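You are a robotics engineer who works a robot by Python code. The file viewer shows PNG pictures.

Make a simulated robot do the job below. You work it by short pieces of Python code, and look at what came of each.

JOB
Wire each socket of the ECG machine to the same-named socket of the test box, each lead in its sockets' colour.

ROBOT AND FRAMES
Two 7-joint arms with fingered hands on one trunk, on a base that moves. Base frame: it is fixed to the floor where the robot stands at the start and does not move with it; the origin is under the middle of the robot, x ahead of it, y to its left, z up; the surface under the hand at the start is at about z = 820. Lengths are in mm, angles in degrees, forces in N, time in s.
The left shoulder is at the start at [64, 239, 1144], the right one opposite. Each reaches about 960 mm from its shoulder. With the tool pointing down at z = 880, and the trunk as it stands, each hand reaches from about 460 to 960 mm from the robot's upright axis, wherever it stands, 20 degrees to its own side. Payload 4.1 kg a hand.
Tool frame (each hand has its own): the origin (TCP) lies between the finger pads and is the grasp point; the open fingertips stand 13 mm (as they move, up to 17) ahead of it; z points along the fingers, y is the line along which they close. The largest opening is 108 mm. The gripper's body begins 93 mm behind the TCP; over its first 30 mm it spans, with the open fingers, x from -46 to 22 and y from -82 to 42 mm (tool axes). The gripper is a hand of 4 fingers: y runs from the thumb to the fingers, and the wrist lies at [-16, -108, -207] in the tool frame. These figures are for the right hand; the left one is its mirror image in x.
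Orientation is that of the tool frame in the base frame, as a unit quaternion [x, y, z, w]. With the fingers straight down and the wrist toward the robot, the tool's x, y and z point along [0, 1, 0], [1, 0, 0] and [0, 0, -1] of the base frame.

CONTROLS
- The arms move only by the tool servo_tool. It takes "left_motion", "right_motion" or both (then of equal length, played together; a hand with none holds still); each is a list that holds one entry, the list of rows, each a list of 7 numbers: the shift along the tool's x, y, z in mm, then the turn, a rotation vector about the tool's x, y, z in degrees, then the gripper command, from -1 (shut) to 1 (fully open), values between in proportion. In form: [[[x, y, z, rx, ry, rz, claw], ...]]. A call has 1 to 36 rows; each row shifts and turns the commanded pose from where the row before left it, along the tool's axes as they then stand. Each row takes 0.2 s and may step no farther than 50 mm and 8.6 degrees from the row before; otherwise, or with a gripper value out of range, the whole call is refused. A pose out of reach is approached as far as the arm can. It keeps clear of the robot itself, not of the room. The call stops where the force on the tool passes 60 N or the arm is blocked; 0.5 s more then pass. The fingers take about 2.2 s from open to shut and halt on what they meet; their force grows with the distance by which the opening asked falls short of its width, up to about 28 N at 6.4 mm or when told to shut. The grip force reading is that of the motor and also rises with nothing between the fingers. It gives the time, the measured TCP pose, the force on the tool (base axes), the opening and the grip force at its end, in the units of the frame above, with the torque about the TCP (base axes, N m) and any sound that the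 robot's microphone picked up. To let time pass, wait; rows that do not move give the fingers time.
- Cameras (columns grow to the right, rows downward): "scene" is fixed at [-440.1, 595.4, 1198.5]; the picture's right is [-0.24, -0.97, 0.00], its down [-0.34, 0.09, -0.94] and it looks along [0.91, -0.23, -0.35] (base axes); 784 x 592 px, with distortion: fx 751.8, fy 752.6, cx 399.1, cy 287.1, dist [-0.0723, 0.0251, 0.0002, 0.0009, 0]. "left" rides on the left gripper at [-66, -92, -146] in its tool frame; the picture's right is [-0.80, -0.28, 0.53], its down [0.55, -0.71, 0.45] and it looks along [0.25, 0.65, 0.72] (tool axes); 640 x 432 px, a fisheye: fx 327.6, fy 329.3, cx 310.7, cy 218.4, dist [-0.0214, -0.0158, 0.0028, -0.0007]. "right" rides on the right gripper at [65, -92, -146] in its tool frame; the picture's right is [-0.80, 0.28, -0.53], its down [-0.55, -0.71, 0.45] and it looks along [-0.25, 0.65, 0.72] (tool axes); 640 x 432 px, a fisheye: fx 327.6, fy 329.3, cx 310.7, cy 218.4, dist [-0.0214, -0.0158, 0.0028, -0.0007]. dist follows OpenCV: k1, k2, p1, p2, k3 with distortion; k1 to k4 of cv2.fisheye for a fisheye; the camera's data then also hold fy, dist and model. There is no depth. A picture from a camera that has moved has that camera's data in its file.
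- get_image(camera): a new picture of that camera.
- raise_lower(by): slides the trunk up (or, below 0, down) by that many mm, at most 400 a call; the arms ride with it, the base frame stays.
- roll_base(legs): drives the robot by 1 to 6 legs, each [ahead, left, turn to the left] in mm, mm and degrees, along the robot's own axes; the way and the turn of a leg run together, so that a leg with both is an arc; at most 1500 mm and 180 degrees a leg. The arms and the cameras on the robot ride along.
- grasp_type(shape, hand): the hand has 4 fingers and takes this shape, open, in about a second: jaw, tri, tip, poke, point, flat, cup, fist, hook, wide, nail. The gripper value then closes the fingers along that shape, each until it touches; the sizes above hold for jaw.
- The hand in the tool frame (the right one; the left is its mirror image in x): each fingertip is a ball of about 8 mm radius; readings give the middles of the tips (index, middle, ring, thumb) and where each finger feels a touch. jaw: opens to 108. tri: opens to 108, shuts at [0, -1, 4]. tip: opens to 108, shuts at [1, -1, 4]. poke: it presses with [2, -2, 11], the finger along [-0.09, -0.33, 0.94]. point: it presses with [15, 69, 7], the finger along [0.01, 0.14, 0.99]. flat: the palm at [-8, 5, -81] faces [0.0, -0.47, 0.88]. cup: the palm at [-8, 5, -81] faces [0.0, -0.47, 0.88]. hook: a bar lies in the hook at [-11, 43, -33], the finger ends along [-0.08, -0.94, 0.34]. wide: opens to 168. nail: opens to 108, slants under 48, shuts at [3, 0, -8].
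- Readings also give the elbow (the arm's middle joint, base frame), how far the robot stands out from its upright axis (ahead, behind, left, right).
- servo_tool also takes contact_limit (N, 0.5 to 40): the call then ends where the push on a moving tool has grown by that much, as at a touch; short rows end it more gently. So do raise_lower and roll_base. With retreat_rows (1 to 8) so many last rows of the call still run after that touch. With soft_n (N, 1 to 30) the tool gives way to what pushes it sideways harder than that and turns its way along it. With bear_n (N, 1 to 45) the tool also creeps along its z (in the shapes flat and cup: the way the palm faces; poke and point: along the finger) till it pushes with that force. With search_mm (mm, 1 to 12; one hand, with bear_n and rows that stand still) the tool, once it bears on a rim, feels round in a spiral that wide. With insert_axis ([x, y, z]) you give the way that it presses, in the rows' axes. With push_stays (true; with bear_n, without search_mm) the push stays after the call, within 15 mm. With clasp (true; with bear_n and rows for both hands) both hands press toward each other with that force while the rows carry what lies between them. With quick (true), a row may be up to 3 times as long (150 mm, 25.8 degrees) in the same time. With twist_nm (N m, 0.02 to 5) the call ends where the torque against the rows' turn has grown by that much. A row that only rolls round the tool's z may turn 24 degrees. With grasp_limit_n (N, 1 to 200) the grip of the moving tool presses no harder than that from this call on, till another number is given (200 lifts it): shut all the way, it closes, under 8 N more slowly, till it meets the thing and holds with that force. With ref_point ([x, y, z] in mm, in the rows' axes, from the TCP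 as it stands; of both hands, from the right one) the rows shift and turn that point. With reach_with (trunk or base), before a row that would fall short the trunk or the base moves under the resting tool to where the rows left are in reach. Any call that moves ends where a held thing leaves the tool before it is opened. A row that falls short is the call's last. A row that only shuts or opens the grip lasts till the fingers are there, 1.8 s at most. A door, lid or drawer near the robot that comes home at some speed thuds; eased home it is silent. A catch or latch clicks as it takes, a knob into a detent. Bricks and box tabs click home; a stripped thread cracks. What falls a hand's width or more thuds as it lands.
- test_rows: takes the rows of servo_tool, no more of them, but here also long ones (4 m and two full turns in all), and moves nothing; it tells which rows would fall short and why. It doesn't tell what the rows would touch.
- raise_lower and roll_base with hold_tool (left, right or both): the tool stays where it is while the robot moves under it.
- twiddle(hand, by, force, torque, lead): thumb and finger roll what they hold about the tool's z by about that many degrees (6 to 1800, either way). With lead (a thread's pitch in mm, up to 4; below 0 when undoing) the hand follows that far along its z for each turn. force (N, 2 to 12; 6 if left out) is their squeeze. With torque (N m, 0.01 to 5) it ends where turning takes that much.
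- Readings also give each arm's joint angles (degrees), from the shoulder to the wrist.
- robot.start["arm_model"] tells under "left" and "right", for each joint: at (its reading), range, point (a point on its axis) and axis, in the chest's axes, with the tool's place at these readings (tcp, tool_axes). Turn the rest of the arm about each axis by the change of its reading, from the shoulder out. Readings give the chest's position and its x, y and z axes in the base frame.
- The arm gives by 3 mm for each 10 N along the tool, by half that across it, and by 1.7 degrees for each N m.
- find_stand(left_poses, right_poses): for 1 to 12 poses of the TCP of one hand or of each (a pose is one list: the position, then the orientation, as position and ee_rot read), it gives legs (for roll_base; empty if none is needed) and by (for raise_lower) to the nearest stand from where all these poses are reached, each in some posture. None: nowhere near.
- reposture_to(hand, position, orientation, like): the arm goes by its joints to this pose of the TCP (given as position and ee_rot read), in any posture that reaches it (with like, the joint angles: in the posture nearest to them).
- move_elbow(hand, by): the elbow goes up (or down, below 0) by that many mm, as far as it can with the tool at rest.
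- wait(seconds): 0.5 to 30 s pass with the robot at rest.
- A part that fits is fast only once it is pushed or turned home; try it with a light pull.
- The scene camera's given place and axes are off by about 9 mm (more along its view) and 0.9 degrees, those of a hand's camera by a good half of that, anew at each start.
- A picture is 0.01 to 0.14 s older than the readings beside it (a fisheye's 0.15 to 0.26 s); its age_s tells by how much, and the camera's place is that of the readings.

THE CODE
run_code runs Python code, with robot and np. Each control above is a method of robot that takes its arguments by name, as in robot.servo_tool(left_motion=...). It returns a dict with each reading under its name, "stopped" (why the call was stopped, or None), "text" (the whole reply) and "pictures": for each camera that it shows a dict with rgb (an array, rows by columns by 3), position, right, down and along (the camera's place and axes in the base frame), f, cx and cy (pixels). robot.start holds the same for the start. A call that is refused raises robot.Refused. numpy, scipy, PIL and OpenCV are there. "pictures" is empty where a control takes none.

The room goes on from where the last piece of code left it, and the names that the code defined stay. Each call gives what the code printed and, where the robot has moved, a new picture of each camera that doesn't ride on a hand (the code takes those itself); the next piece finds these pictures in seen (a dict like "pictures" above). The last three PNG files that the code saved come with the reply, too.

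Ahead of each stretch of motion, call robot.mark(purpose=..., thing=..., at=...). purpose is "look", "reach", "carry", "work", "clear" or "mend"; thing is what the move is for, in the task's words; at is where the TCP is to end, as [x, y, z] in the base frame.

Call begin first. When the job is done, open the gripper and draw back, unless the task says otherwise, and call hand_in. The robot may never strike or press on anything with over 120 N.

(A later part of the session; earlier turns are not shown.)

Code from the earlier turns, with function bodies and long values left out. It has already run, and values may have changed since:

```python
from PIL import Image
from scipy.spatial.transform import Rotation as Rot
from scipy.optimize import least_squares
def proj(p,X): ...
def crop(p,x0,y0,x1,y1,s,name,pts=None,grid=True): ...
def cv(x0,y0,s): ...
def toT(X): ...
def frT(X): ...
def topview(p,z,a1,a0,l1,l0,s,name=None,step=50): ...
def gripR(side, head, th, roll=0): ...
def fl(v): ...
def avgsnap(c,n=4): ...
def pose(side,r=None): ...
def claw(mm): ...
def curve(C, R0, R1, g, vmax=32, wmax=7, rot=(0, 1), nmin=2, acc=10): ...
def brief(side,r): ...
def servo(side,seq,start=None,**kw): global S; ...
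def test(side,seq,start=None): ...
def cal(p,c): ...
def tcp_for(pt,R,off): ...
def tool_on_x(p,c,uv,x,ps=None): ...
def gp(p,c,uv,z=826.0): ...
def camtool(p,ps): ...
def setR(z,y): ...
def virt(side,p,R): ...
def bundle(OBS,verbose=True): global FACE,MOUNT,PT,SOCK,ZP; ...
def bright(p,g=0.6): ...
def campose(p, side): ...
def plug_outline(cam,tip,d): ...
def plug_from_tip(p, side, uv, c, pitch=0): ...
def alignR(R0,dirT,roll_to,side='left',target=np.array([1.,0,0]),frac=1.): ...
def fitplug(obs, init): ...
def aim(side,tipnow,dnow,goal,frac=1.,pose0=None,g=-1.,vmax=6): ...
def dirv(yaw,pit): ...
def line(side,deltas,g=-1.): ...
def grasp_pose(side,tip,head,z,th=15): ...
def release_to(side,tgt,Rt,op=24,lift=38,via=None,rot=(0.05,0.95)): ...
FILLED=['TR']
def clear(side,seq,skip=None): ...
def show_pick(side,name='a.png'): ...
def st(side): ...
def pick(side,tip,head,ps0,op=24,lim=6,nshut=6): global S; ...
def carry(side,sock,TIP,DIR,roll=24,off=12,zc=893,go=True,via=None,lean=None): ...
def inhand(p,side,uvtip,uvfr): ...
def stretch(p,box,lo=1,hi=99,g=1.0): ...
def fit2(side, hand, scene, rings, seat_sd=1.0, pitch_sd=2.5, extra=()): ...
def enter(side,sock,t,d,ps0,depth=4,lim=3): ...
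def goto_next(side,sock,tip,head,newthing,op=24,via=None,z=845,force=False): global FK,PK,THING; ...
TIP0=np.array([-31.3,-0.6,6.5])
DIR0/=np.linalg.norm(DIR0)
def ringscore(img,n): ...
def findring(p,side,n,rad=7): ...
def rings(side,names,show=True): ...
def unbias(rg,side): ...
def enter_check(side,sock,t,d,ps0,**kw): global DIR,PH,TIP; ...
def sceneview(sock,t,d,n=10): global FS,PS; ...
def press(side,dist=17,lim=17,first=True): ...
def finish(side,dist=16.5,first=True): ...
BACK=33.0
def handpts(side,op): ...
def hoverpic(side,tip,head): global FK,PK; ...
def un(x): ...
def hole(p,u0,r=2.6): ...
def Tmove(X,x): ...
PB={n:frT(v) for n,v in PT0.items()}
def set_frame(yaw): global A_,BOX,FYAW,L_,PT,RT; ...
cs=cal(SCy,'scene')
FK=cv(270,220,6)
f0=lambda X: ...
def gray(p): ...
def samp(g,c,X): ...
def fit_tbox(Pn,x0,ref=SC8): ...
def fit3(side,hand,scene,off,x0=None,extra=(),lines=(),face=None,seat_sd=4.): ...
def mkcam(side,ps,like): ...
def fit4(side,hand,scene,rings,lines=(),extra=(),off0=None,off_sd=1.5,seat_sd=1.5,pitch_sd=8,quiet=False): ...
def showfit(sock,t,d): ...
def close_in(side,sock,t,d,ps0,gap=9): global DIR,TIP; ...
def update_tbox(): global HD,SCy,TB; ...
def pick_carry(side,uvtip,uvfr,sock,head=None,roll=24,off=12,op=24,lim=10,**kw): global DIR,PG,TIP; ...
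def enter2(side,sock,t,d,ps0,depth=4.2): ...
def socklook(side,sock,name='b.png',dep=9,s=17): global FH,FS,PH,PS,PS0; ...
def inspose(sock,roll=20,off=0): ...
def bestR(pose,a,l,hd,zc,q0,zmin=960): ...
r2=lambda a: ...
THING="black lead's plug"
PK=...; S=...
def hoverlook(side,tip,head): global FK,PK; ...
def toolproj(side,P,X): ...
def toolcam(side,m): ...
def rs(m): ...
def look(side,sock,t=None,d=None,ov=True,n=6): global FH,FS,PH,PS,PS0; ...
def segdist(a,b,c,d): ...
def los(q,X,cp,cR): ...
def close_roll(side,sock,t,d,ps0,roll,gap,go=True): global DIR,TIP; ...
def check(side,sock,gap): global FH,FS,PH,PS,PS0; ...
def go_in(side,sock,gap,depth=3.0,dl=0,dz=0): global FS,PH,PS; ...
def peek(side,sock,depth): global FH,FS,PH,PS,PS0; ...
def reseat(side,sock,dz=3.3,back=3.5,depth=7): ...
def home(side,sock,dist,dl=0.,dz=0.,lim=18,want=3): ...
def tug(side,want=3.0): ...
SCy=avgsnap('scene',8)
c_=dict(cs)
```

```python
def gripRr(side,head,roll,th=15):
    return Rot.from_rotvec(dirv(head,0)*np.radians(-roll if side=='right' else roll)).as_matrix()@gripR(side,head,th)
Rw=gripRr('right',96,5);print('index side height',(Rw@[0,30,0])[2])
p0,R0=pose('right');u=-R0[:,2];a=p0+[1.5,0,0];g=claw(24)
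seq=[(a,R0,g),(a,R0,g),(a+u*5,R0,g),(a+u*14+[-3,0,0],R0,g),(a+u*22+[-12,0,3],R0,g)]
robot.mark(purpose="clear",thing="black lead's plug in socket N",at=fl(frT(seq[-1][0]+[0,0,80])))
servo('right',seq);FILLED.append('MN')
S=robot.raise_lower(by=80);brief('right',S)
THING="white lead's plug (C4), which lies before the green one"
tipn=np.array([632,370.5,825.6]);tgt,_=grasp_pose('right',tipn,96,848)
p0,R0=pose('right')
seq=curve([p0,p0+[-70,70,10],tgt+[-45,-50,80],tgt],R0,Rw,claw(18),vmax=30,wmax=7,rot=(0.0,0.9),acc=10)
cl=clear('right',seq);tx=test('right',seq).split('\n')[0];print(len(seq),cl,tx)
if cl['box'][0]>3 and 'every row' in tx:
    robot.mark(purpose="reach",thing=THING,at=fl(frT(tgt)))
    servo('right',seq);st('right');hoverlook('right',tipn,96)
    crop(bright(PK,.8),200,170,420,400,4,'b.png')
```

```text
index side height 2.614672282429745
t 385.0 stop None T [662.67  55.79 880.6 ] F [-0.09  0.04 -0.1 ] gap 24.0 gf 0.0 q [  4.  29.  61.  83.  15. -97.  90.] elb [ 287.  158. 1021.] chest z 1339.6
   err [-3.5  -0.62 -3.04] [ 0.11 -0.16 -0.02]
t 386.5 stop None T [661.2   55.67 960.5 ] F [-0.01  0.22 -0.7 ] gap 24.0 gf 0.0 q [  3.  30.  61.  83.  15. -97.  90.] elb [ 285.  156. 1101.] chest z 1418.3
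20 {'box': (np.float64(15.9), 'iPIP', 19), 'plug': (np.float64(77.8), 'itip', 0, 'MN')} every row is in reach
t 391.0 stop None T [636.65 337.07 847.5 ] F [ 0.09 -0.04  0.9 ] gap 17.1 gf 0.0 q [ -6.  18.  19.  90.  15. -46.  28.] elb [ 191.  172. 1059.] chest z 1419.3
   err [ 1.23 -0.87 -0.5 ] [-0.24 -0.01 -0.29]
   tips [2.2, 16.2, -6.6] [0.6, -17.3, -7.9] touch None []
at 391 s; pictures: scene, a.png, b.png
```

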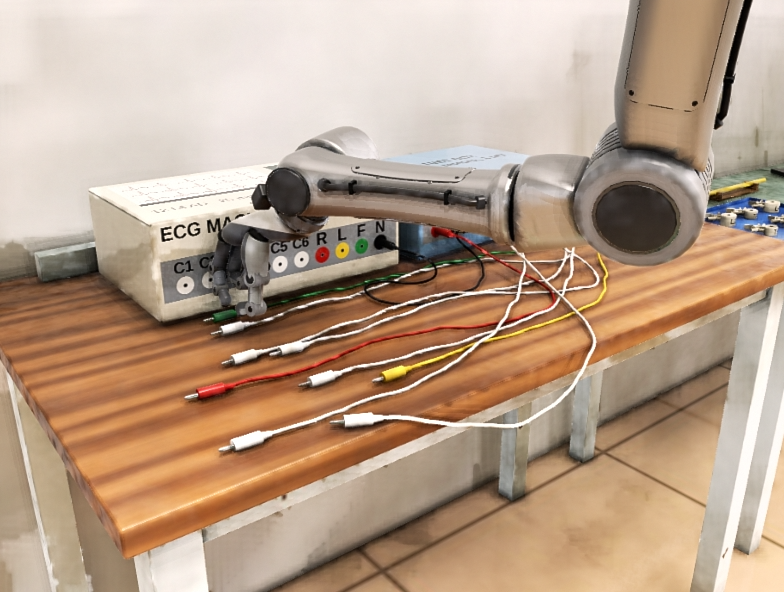

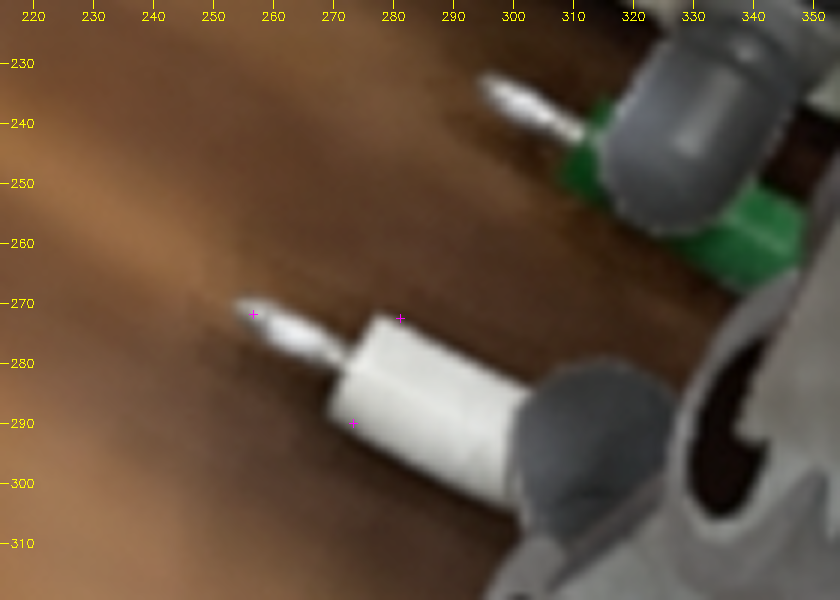

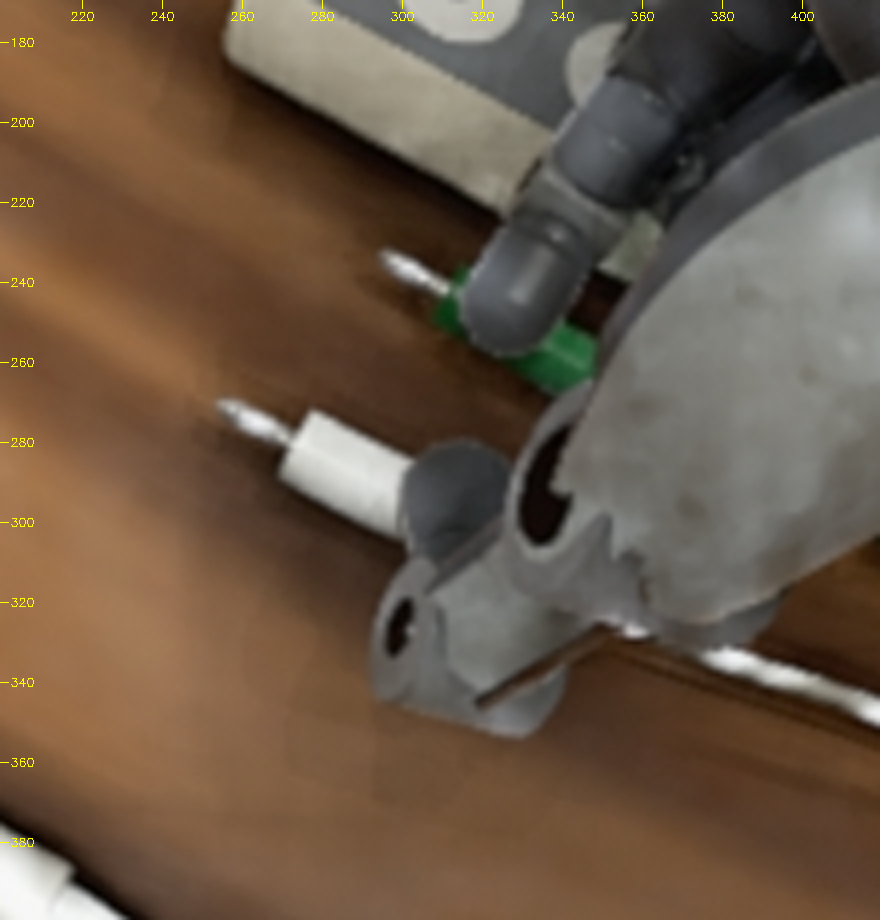

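```python
tip=gp(PK,'right',FK(234,301),825.6);fr=gp(PK,'right',FK(354,365),825.6);h=np.degrees(np.arctan2(*(tip-fr)[[1,0]]))
gt=gp(PK,'right',FK(479,78),825.6);gf=gp(PK,'right',FK(585,137),825.6);print(tip,fr,h,'green',gt,gf)
head=(h+96)/2;Rw=gripRr('right',head,5);gpt=fr-dirv(head,0)*17
tgt=gpt-Rw@np.array([1.5,0,-5.0]);tgt[2]=822.5
ps0=campose(PK,'right');p0,R0=ps0
seq=curve([p0,tgt+[0,0,0.5*(p0[2]-tgt[2])],tgt],R0,Rw,claw(19),vmax=9,wmax=4,acc=4.5)
servo('right',seq,start=ps0);st('right')
dn=fl(Rw.T@np.array([0,0,-1.]))
S=robot.servo_tool(right_motion=[[[0,0,0,0,0,0,claw(19)]]*2+[[0,0,0,0,0,0,-1.]]*5],bear_n=2.5,insert_axis=dn,grasp_limit_n=6)
brief('right',S);st('right')
PG=avgsnap('right',2);crop(bright(PG,.8),245,200,385,300,6,'a.png')
```

```text
[632.27 372.91 825.6 ] [632.7  358.89 825.6 ] 91.74666553800331 green [676.03 362.68 825.6 ] [676.02 348.47 825.6 ]
t 392.1 stop None T [635.85 342.22 821.  ] F [-0.75 -0.22 -0.3 ] gap 17.1 gf 0.0 q [ -5.  16.  20.  85.  13. -42.  28.] elb [ 188.  185. 1055.] chest z 1419.2
   err [ 1.54  0.42 -1.5 ] [ 0.1  -0.04  0.5 ]
   tips [2.2, 16.2, -6.6] [0.6, -17.3, -7.9] touch None []
t 394.6 stop None T [634.65 341.98 821.4 ] F [-0.31  0.79  2.  ] gap 7.5 gf 6.2 q [ -5.  16.  20.  85.  13. -42.  28.] elb [ 187.  185. 1053.] chest z 1419.1
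   tips [3.3, 11.1, -8.2] [1.8, -11.2, -7.8] touch [[1.2, 6.1, -6.5], None, None, [-0.3, -6.8, -6.9]] []
at 395 s; pictures: scene, a.png
```

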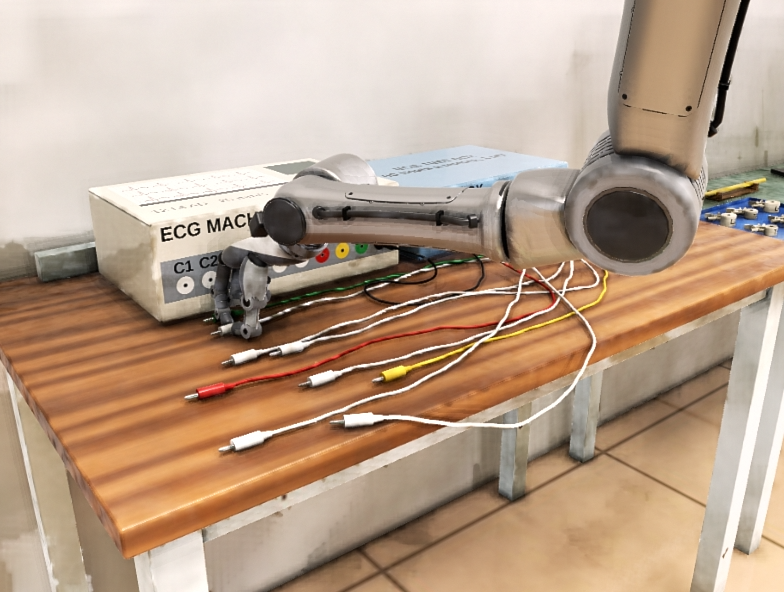

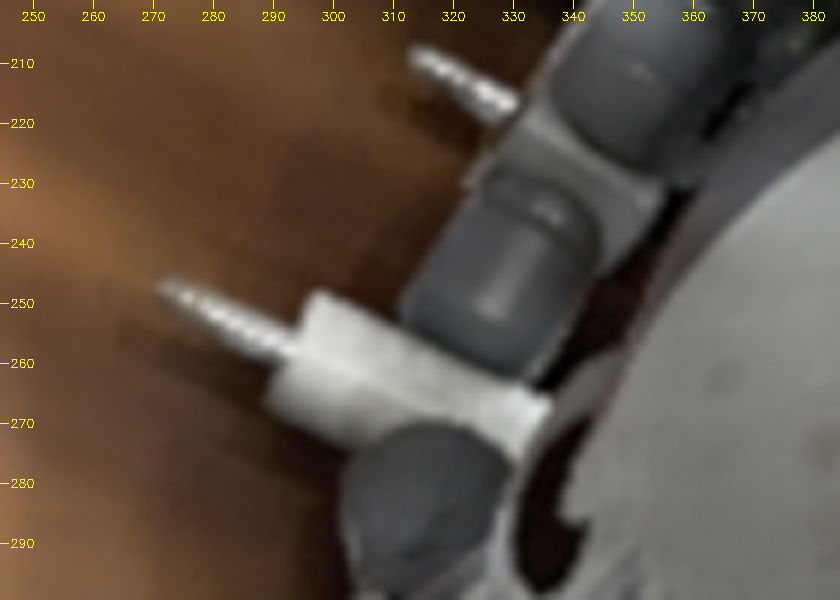

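```python
p0,R0=pose('right');dst=np.array([600,409,p0[2]+0.8]);R1=gripRr('right',91,3)
robot.mark(purpose="carry",thing="white lead's plug (C4), out of the green one's way",at=fl(frT(dst)))
seq=[(p0+[0,0,4],R0,-1.)]+curve([p0+[0,0,4],p0+[-6,8,16],dst+[4,-8,16],dst],R0,R1,-1.,vmax=16,wmax=4,acc=6)
seq+=[(dst,R1,claw(19))]*2
servo('right',seq);st('right')
THING="green lead's plug"
Rk=gripRr('right',90,-7);ITIP=np.array([0,60.5,3.5]);hv=tcp_for([687,326,856],Rk,ITIP)
p0,R0=pose('right')
robot.mark(purpose="reach",thing=THING+", to rake it off the machine's face",at=fl(frT(hv+[0,0,-26])))
seq=[(p0+[0,0,5],R0,claw(19)),(p0+[0,0,15],R0,claw(22))]
seq+=curve([p0+[0,0,15],p0+[0,-8,50],hv+[-12,20,18],hv],R0,Rk,1.,vmax=14,wmax=4,acc=7)
print(len(seq),clear('right',seq),test('right',seq).split('\n')[0])
servo('right',seq);st('right')
PK=avgsnap('right',3);crop(bright(PK,.8),220,150,420,330,5,'a.png');FK=cv(220,150,5)
SCy=avgsnap('scene',5);crop(SCy,140,270,320,380,5,'b.png')
```

```text
t 398.5 stop None T [601.03 408.78 821.5 ] F [-0.62  0.82  2.7 ] gap 19.6 gf 0.0 q [ -4.  13.  12.  88.  -1. -46.  44.] elb [ 171.  209. 1047.] chest z 1419.4
   err [ 1.03 -0.22 -0.7 ] [ 0.03 -0.2  -0.12]
   tips [1.5, 16.9, -7.9] [0.7, -17.0, -9.1] touch [None, None, None, [-3.9, -12.7, -1.1]] []
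11 {'box': (np.float64(3.5), 'itip', 10), 'plug': (np.float64(197.7), 'rMCP', 10, 'MN')} every row is in reach
t 401.2 stop None T [627.02 324.8  865.2 ] F [-0.56  0.46 -1.  ] gap 103.9 gf 0.1 q [ -6.  25.  17.  92.  20. -61.  39.] elb [ 222.  146. 1074.] chest z 1419.6
   err [-0.34 -0.29 -1.53] [0.1  0.01 0.01]
   tips [0.8, 60.0, 4.1] [-7.2, -61.6, 1.9] touch None []
at 401 s; pictures: scene, a.png, b.png
```

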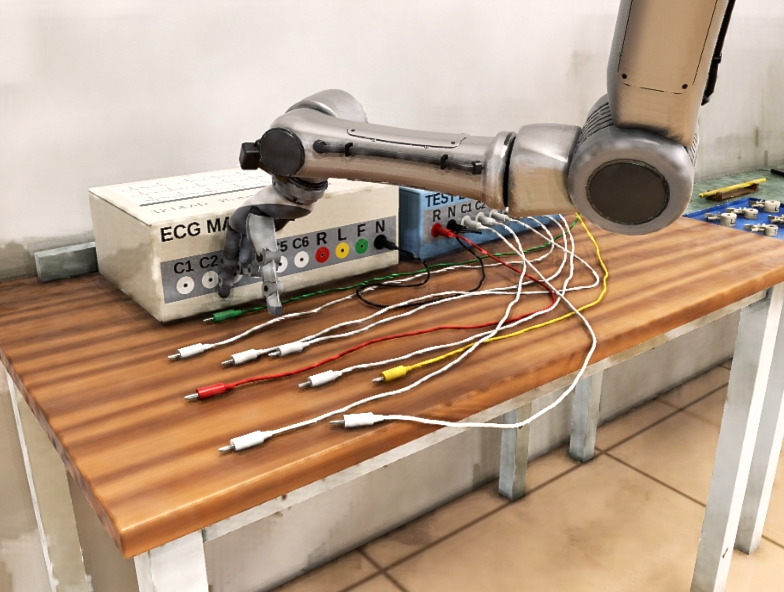

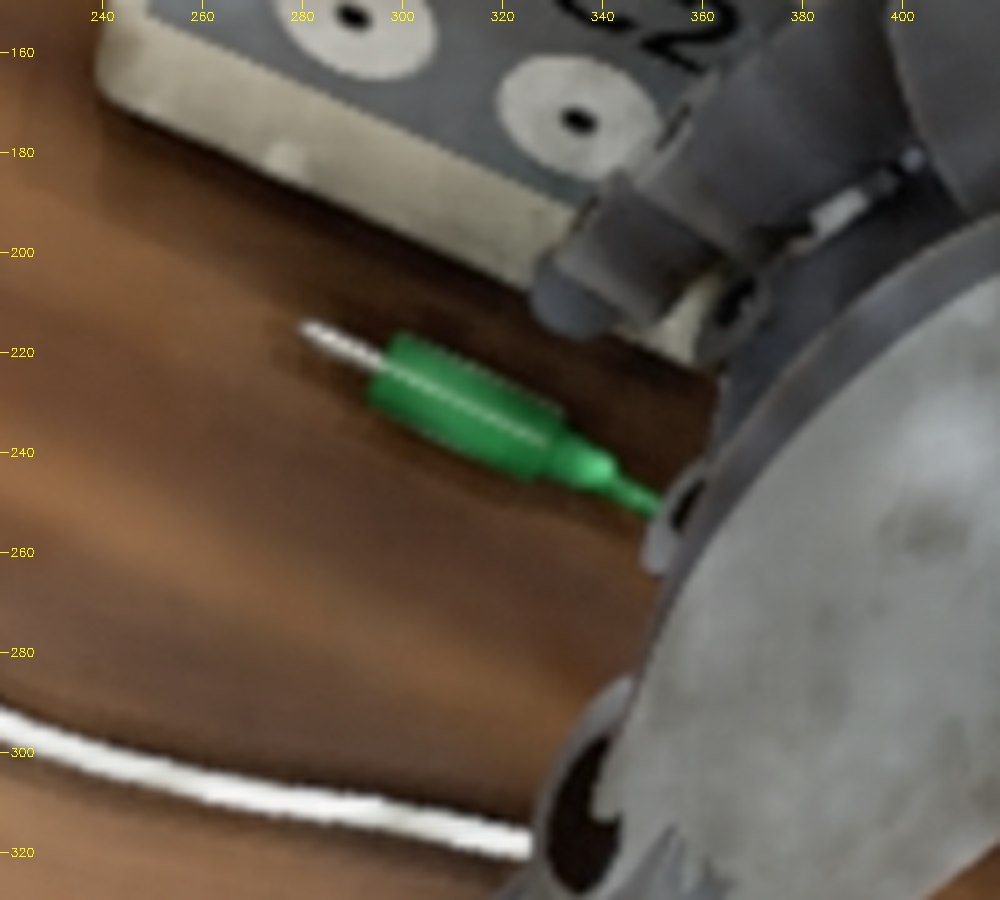

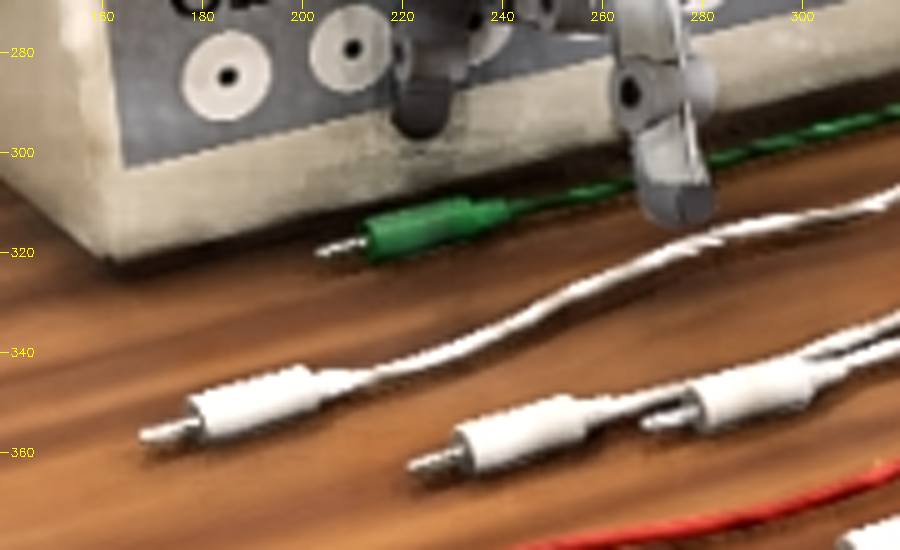

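```python
print('white cable',[gp(PK,'right',FK(*q),821).round() for q in [(0,715),(260,795),(530,845)]])
print('green',gp(PK,'right',FK(300,325),825.6),gp(PK,'right',FK(385,368),825.6),gp(PK,'right',FK(546,447),825.6))
Fb=cv(140,270,5);cr=cal(PK,'right')
def rs(X):return np.r_[proj(cr,frT(X))[0]-FK(572,298),proj(cs,frT(X))[0]-Fb(421,110)]
s=least_squares(rs,np.array([687,326,856.]));print(s.x,s.fun)
p0,R0=pose('right');print(p0+R0@np.array(S['right_fingertips'][0]));ps0=campose(PK,'right');print(ps0[0]+ps0[1]@np.array(S['right_fingertips'][0]))
for n,uv in [('MC1',FK(353,17)),('MC2',FK(580,121))]:print(n,uv-proj(cr,PB[n])[0])
c_=dict(cs);c_['rgb']=SCy['rgb'];topview(c_,822,730,480,480,100,2.5,'a.png')
```

```text
white cable [array([604., 375., 821.]), array([610., 339., 821.]), array([618., 302., 821.])]
green [676.8  360.96 825.6 ] [676.19 346.68 825.6 ] [675.36 319.68 825.6 ]
[680.81 327.93 854.94] [-0.03 -0.05  0.11  0.02]
[686.11 326.66 854.15]
[684.97 326.71 854.06]
MC1 [-0.85  0.67]
MC2 [-0.32  0.64]
at 401 s; pictures: a.png
```

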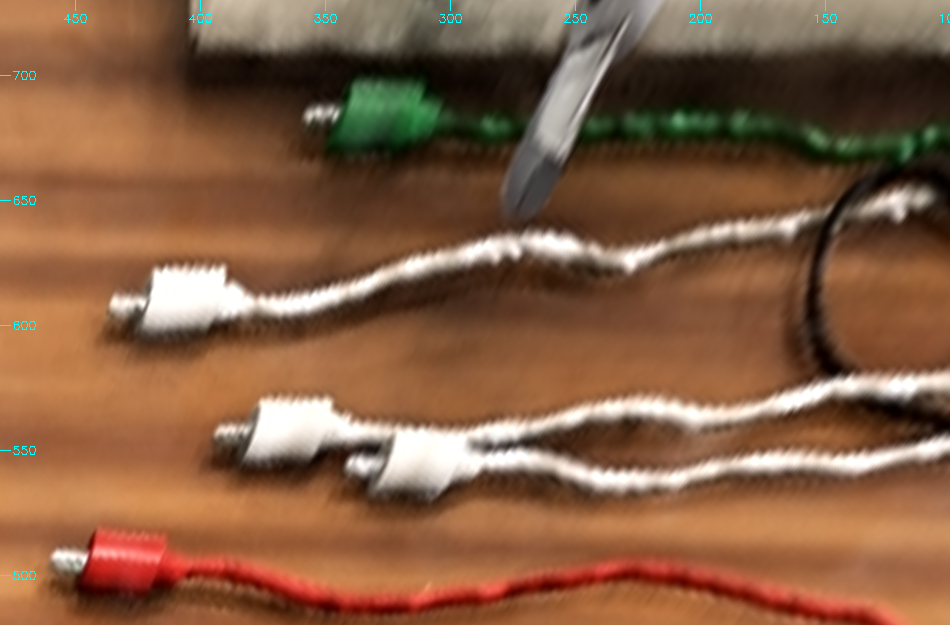

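```python
robot.mark(purpose="work",thing=THING+", raked off the machine's face",at=fl(frT(pose('right')[0]+[-31,-2,-24.5])))
seq=line('right',[[2.5,-1,-4],[4.5,-2,-10],[4.5,-2,-16],[4.5,-2,-21],[4.5,-2,-24.5]],g=1.)
servo('right',seq,contact_limit=4);st('right')
if S['stopped'] is None:
    seq=line('right',[[-3,0,0],[-9,0,0],[-16,0,0],[-23,0,0],[-30,0,0],[-34,0,0],[-35.5,0,0]],g=1.)
    servo('right',seq);st('right')
PK=avgsnap('right',3);crop(bright(PK,.8),220,150,420,330,5,'a.png');FK=cv(220,150,5)
SCy=avgsnap('scene',5);crop(SCy,140,270,320,380,5,'b.png')
```

```text
t 402.6 stop None T [631.15 322.01 838.5 ] F [-0.3   0.57 -0.1 ] gap 103.9 gf 0.1 q [ -5.  24.  16.  87.  20. -57.  37.] elb [ 223.  153. 1073.] chest z 1419.6
   err [-0.37 -0.79 -2.2 ] [0. 0. 0.]
   tips [0.8, 60.0, 4.1] [-7.2, -61.6, 1.9] touch None []
t 404.4 stop None T [595.81 323.08 839.7 ] F [-0.63  0.06 -0.1 ] gap 103.9 gf 0.1 q [ -9.  21.  16.  94.  17. -58.  39.] elb [ 191.  147. 1066.] chest z 1419.6
   err [0.16 1.07 1.2 ] [-0.04 -0.13 -0.18]
   tips [0.8, 60.0, 4.1] [-7.2, -61.6, 1.9] touch None []
at 404 s; pictures: scene, a.png, b.png
```

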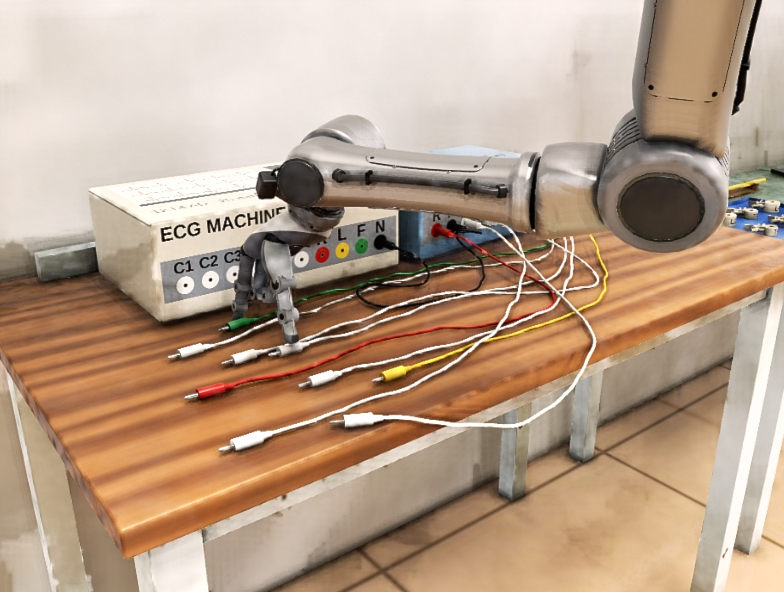

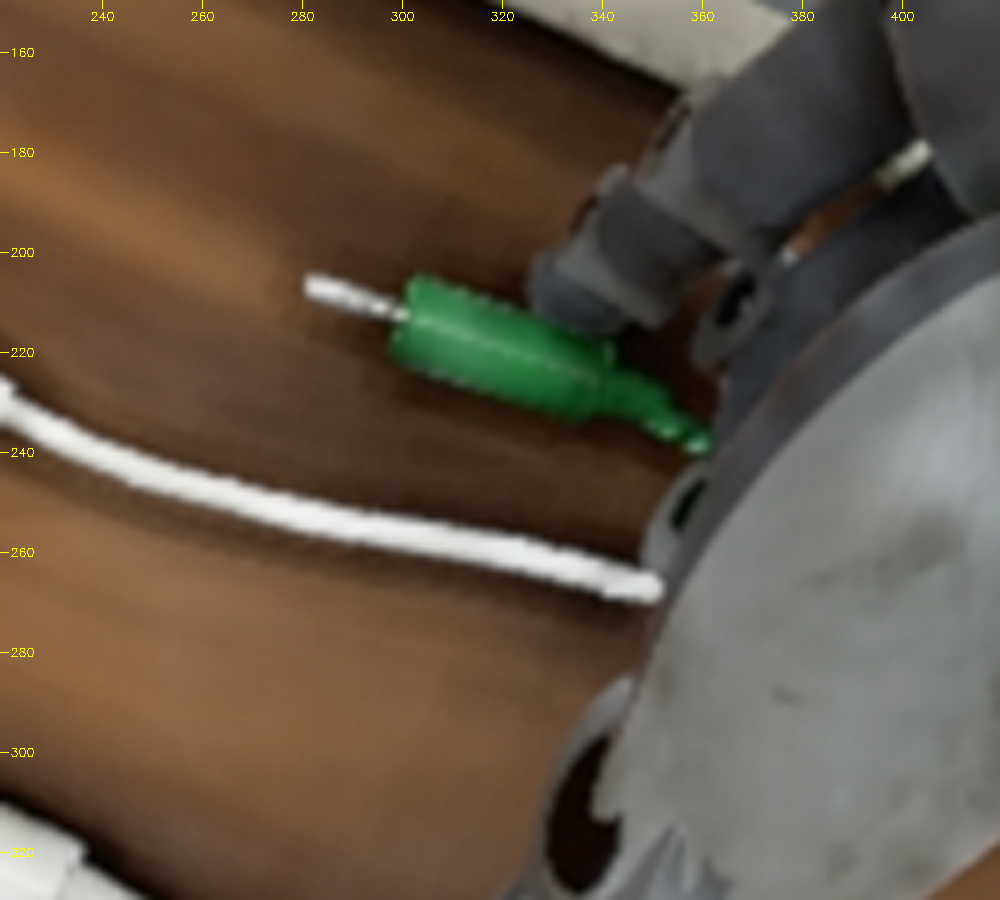

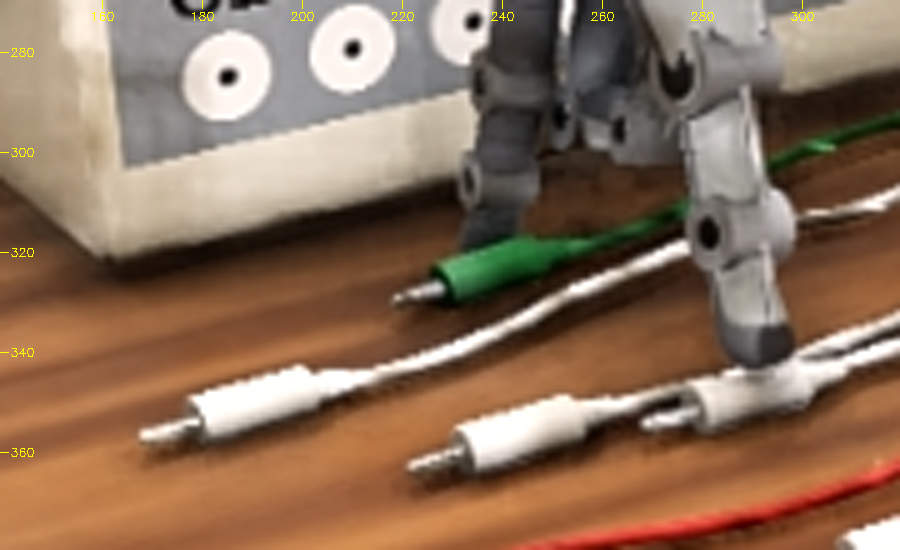

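```python
c1=avgsnap('right',3); c2=avgsnap('scene',6)
def arr(c): return c['rgb'] if isinstance(c,dict) else c
Image.fromarray(np.clip(arr(c1),0,255).astype(np.uint8)).resize((1280,864),Image.LANCZOS).save('a.png')
Image.fromarray(np.clip(arr(c2),0,255).astype(np.uint8)).resize((1568,1184),Image.LANCZOS).save('b.png')
print(pose('right'))
```

```text
(array([595.81, 323.08, 839.7 ]), array([[ 0.03,  0.99, -0.11],
       [ 0.97, -0.  ,  0.26],
       [ 0.26, -0.12, -0.96]]))
at 404 s; pictures: a.png, b.png
```

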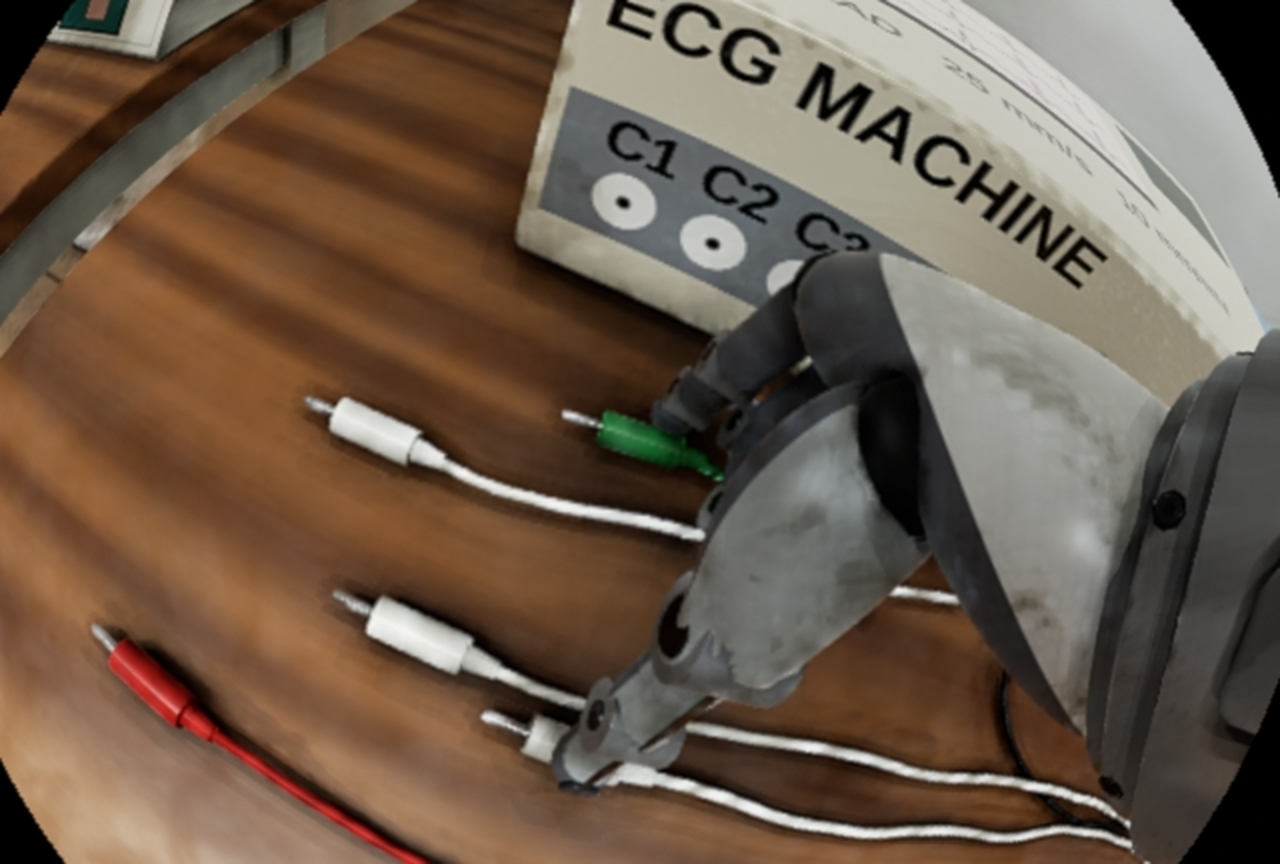

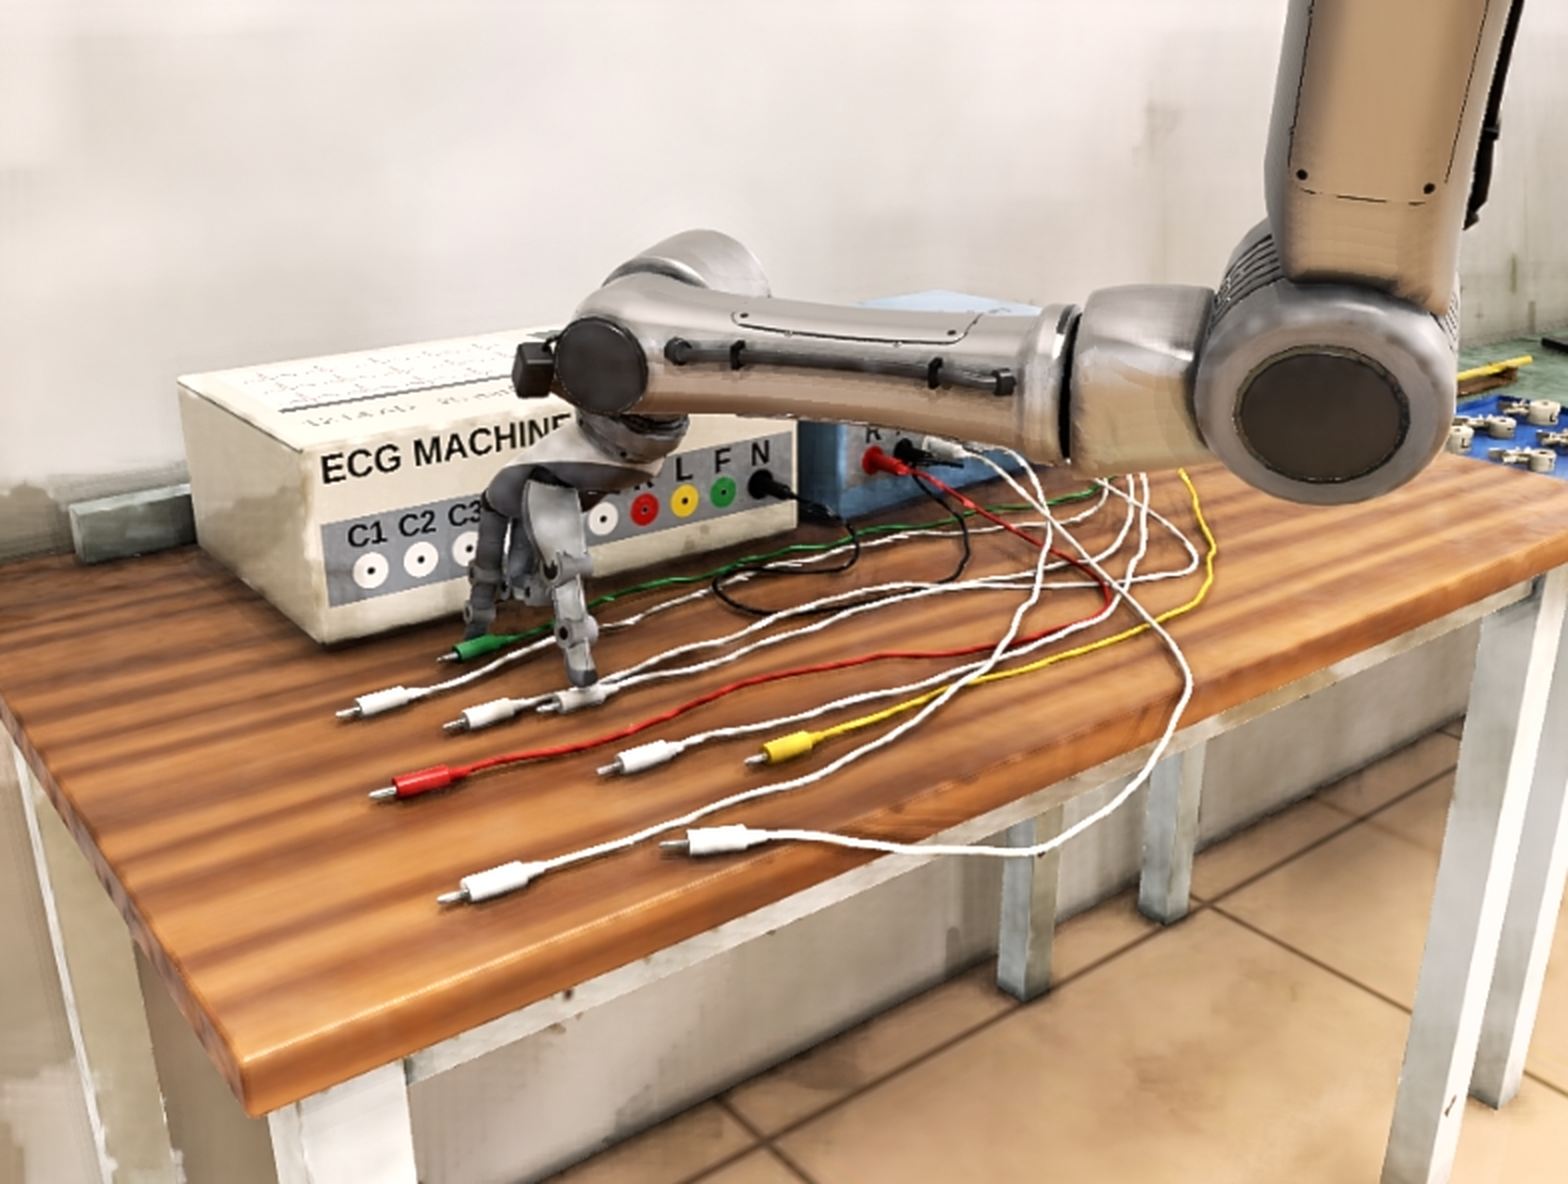

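```python
print(TIP0,DIR0)
PK=avgsnap('right',3)
for uv in [(563/2,414/2),(603/2,428/2),(686/2,453/2),(720/2,476/2),(702/2,537/2),(620/2,519/2),(520/2,494/2)]:
    print(gp(PK,'right',np.array(uv)-0.25,825.6 if uv[1]<240 else 821.3))
crop(bright(PK,.7),260,170,400,280,8,'a.png')
```

```text
[-31.3  -0.6   6.5] [-0.96 -0.05  0.26]
[634.75 360.29 825.6 ]
[636.37 346.15 825.6 ]
[641.34 316.6  825.6 ]
[638.61 302.66 825.6 ]
[616.34 301.45 821.3 ]
[610.12 329.34 821.3 ]
[603.48 361.79 821.3 ]
at 404 s; pictures: a.png
```

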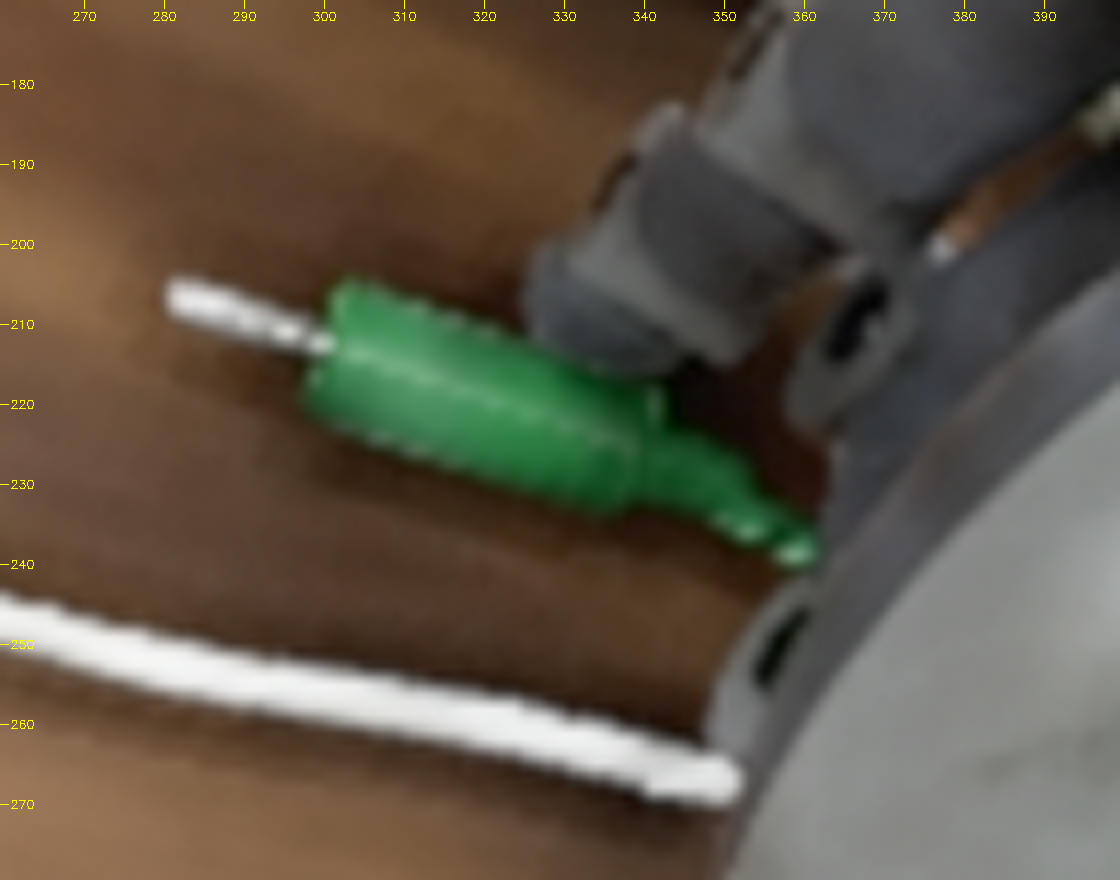

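```python
side='right'
tip=np.array([635.5,360.5,825.6]);head=97
tgt,Rp=grasp_pose(side,tip,head,845)
p0,R0=pose(side)
rv=Rot.from_matrix(Rp@R0.T).as_rotvec()
seq=[(p0+[0.7,0,5],R0,1.),(p0+[1,0,11],R0,1.)]
b=seq[-1][0]
n=11
for i in range(1,n+1):
    fo=min(1,i/9);fp=max(0,(i-1)/(n-1));fp=0.5*fp+0.5*(3*fp**2-2*fp**3)
    p=b+(tgt-b)*fp;p[2]=b[2]+(tgt[2]-b[2])*fp**3
    seq.append((p,Rot.from_rotvec(rv*fp).as_matrix()@R0,claw(108+(20-108)*fo)))
for i,s in enumerate(seq):print(i,s[0],round((s[2]+1)*54),clear(side,[s]).get('box'))
g,Rg=grasp_pose(side,tip,head,821.5);print(clear(side,[(g,Rg,claw(20))]))
print(test(side,seq).split('\n')[0])
```

```text
0 [596.51 323.08 844.7 ] 108 (np.float64(34.4), 'itip', 0)
1 [596.81 323.08 850.7 ] 108 (np.float64(34.1), 'itip', 0)
2 [596.81 323.08 850.7 ] 98 (np.float64(34.1), 'itip', 0)
3 [599.54 323.39 850.7 ] 88 (np.float64(31.2), 'itip', 0)
4 [603.29 323.83 850.68] 79 (np.float64(27.4), 'itip', 0)
5 [607.82 324.35 850.6 ] 69 (np.float64(22.8), 'itip', 0)
6 [612.85 324.93 850.4 ] 59 (np.float64(11.2), 'iPIP', 0)
7 [618.15 325.54 849.99] 49 (np.float64(11.4), 'iPIP', 0)
8 [623.44 326.15 849.32] 40 (np.float64(11.6), 'iPIP', 0)
9 [628.48 326.73 848.37] 30 (np.float64(12.0), 'iPIP', 0)
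10 [633.   327.25 847.22] 20 (np.float64(12.9), 'iPIP', 0)
11 [636.76 327.69 846.03] 20 (np.float64(9.6), 'iPIP', 0)
12 [639.49 328.   845.  ] 20 (np.float64(7.2), 'iPIP', 0)
{'box': (np.float64(7.2), 'iPIP', 0), 'plug': (np.float64(189.7), 'palm', 0, 'MN')}
every row is in reach
at 404 s; pictures: scene
```

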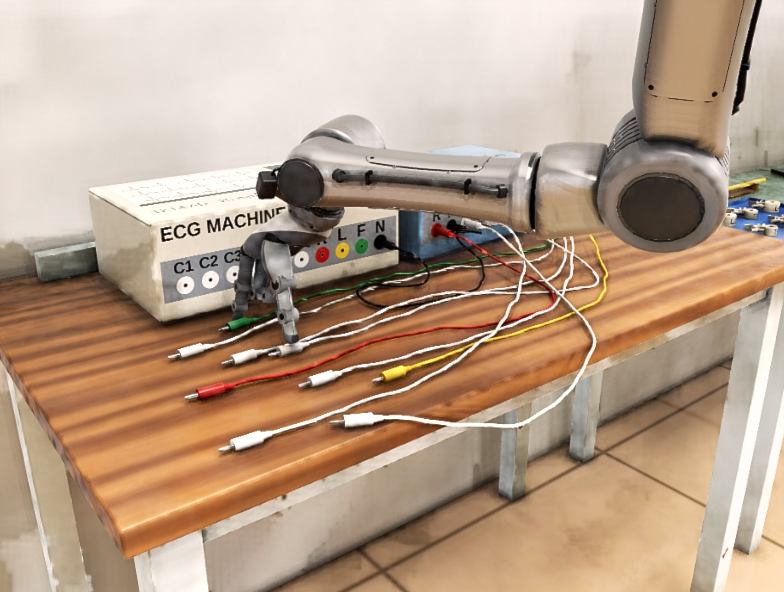

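```python
robot.mark(purpose="reach",thing=THING,at=fl(frT(tgt)))
servo(side,seq);st(side)
hoverlook(side,tip,head)
crop(bright(PK,.7),180,150,420,340,4,'b.png')
```

```text
t 408.2 stop None T [640.36 328.34 845.2 ] F [ 0.78 -0.45 -1.5 ] gap 19.2 gf 0.0 q [ -7.  25.  15.  88.  22. -49.  31.] elb [ 216.  144. 1073.] chest z 1419.6
   err [0.87 0.34 0.2 ] [-0.24  0.04  0.12]
   tips [1.6, 17.8, -6.7] [1.3, -18.4, -9.2] touch None []
at 408 s; pictures: scene, a.png, b.png
```

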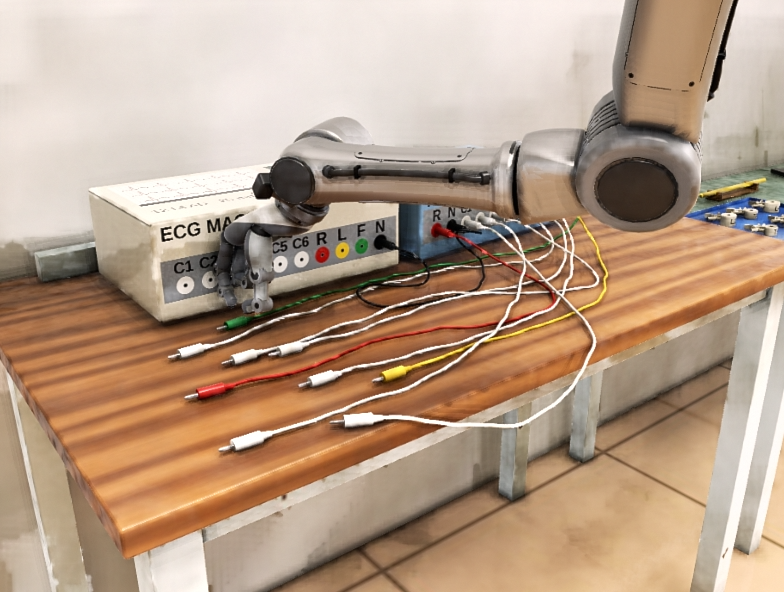

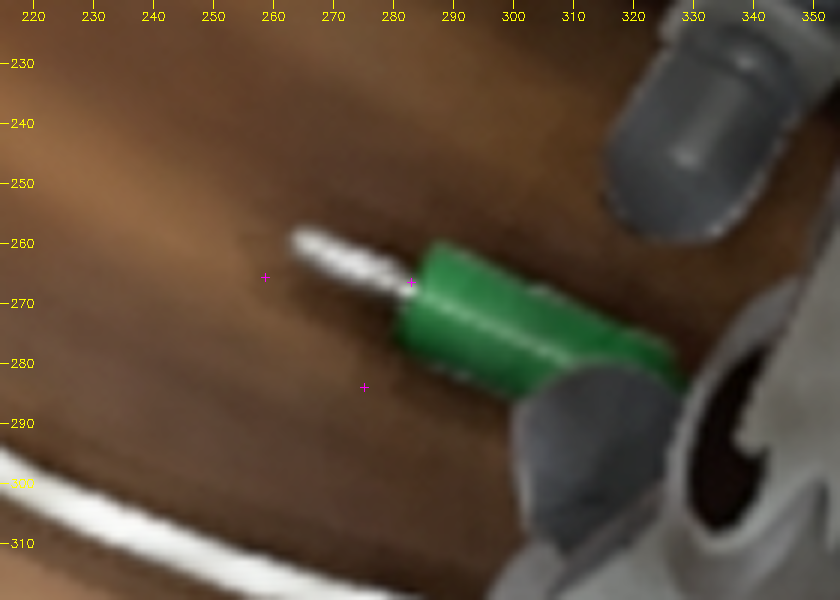

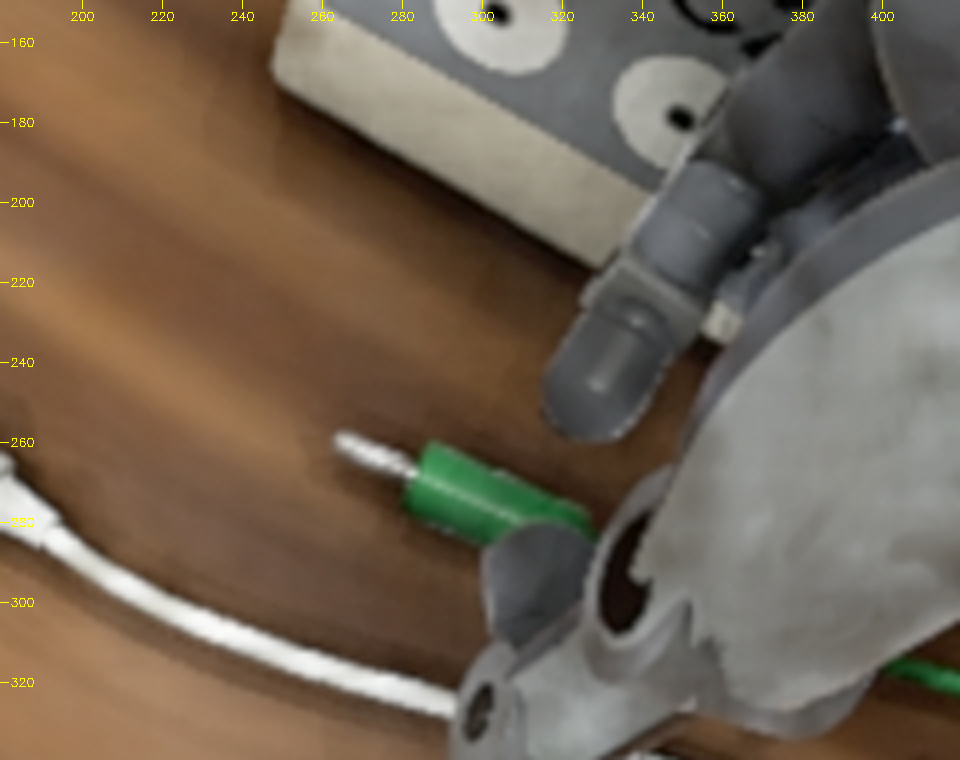

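```python
tp=gp(PK,side,FK(293,237),825.6);fr=gp(PK,side,FK(416,292),825.6);h=np.degrees(np.arctan2(*(tp-fr)[[1,0]]));print(tp,fr,h)
e0=gp(PK,side,FK(440,243),825.6);e1=gp(PK,side,FK(670,345),825.6);print(e0,e1,np.degrees(np.arctan2(*(e0-e1)[[1,0]])))
for hd in (92,95,97):
    g,Rg=grasp_pose(side,fr+dirv(hd,0)*14.7,hd,821.5);print(hd,g,clear(side,[(g,Rg,claw(20))]))
print(BACK)
for roll in (-20,-15,-10,0,6,10):
    p,R=inspose('MF',roll,off=32.7);print(roll,p,clear(side,[(p+[0,0,8],R,-1.)]))
```

```text
[641.42 360.32 825.6 ] [643.37 346.28 825.6 ] 97.90993472848946
[650.18 346.76 825.6 ] [653.75 319.63 825.6 ] 97.5025233444361
92 [644.   328.25 821.5 ] {'box': (np.float64(2.5), 'iPIP', 0), 'plug': (np.float64(191.2), 'palm', 0, 'MN')}
95 [644.95 328.31 821.5 ] {'box': (np.float64(1.6), 'iPIP', 0), 'plug': (np.float64(189.8), 'palm', 0, 'MN')}
97 [645.57 328.38 821.5 ] {'box': (np.float64(1.1), 'iPIP', 0), 'plug': (np.float64(188.6), 'flange', 0, 'MN')}
33.0
-20 [649.64 100.56 866.86] {'box': (np.float64(39.8), 'tIP1', 0), 'plug': (np.float64(9.8), 'iDIP', 0, 'MN')}
-15 [649.64 100.43 866.73] {'box': (np.float64(39.8), 'tIP1', 0), 'plug': (np.float64(11.7), 'iDIP', 0, 'MN')}
-10 [649.64 100.29 866.61] {'box': (np.float64(39.8), 'tIP1', 0), 'plug': (np.float64(13.7), 'iDIP', 0, 'MN')}
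0 [649.64  99.98 866.41] {'box': (np.float64(39.8), 'tIP1', 0), 'plug': (np.float64(17.8), 'itip', 0, 'MN')}
6 [649.64  99.78 866.31] {'box': (np.float64(39.8), 'tIP1', 0), 'plug': (np.float64(18.9), 'itip', 0, 'MN')}
10 [649.64  99.64 866.26] {'box': (np.float64(39.8), 'tIP1', 0), 'plug': (np.float64(19.6), 'itip', 0, 'MN')}
at 408 s; pictures: none, as the robot has not moved
```

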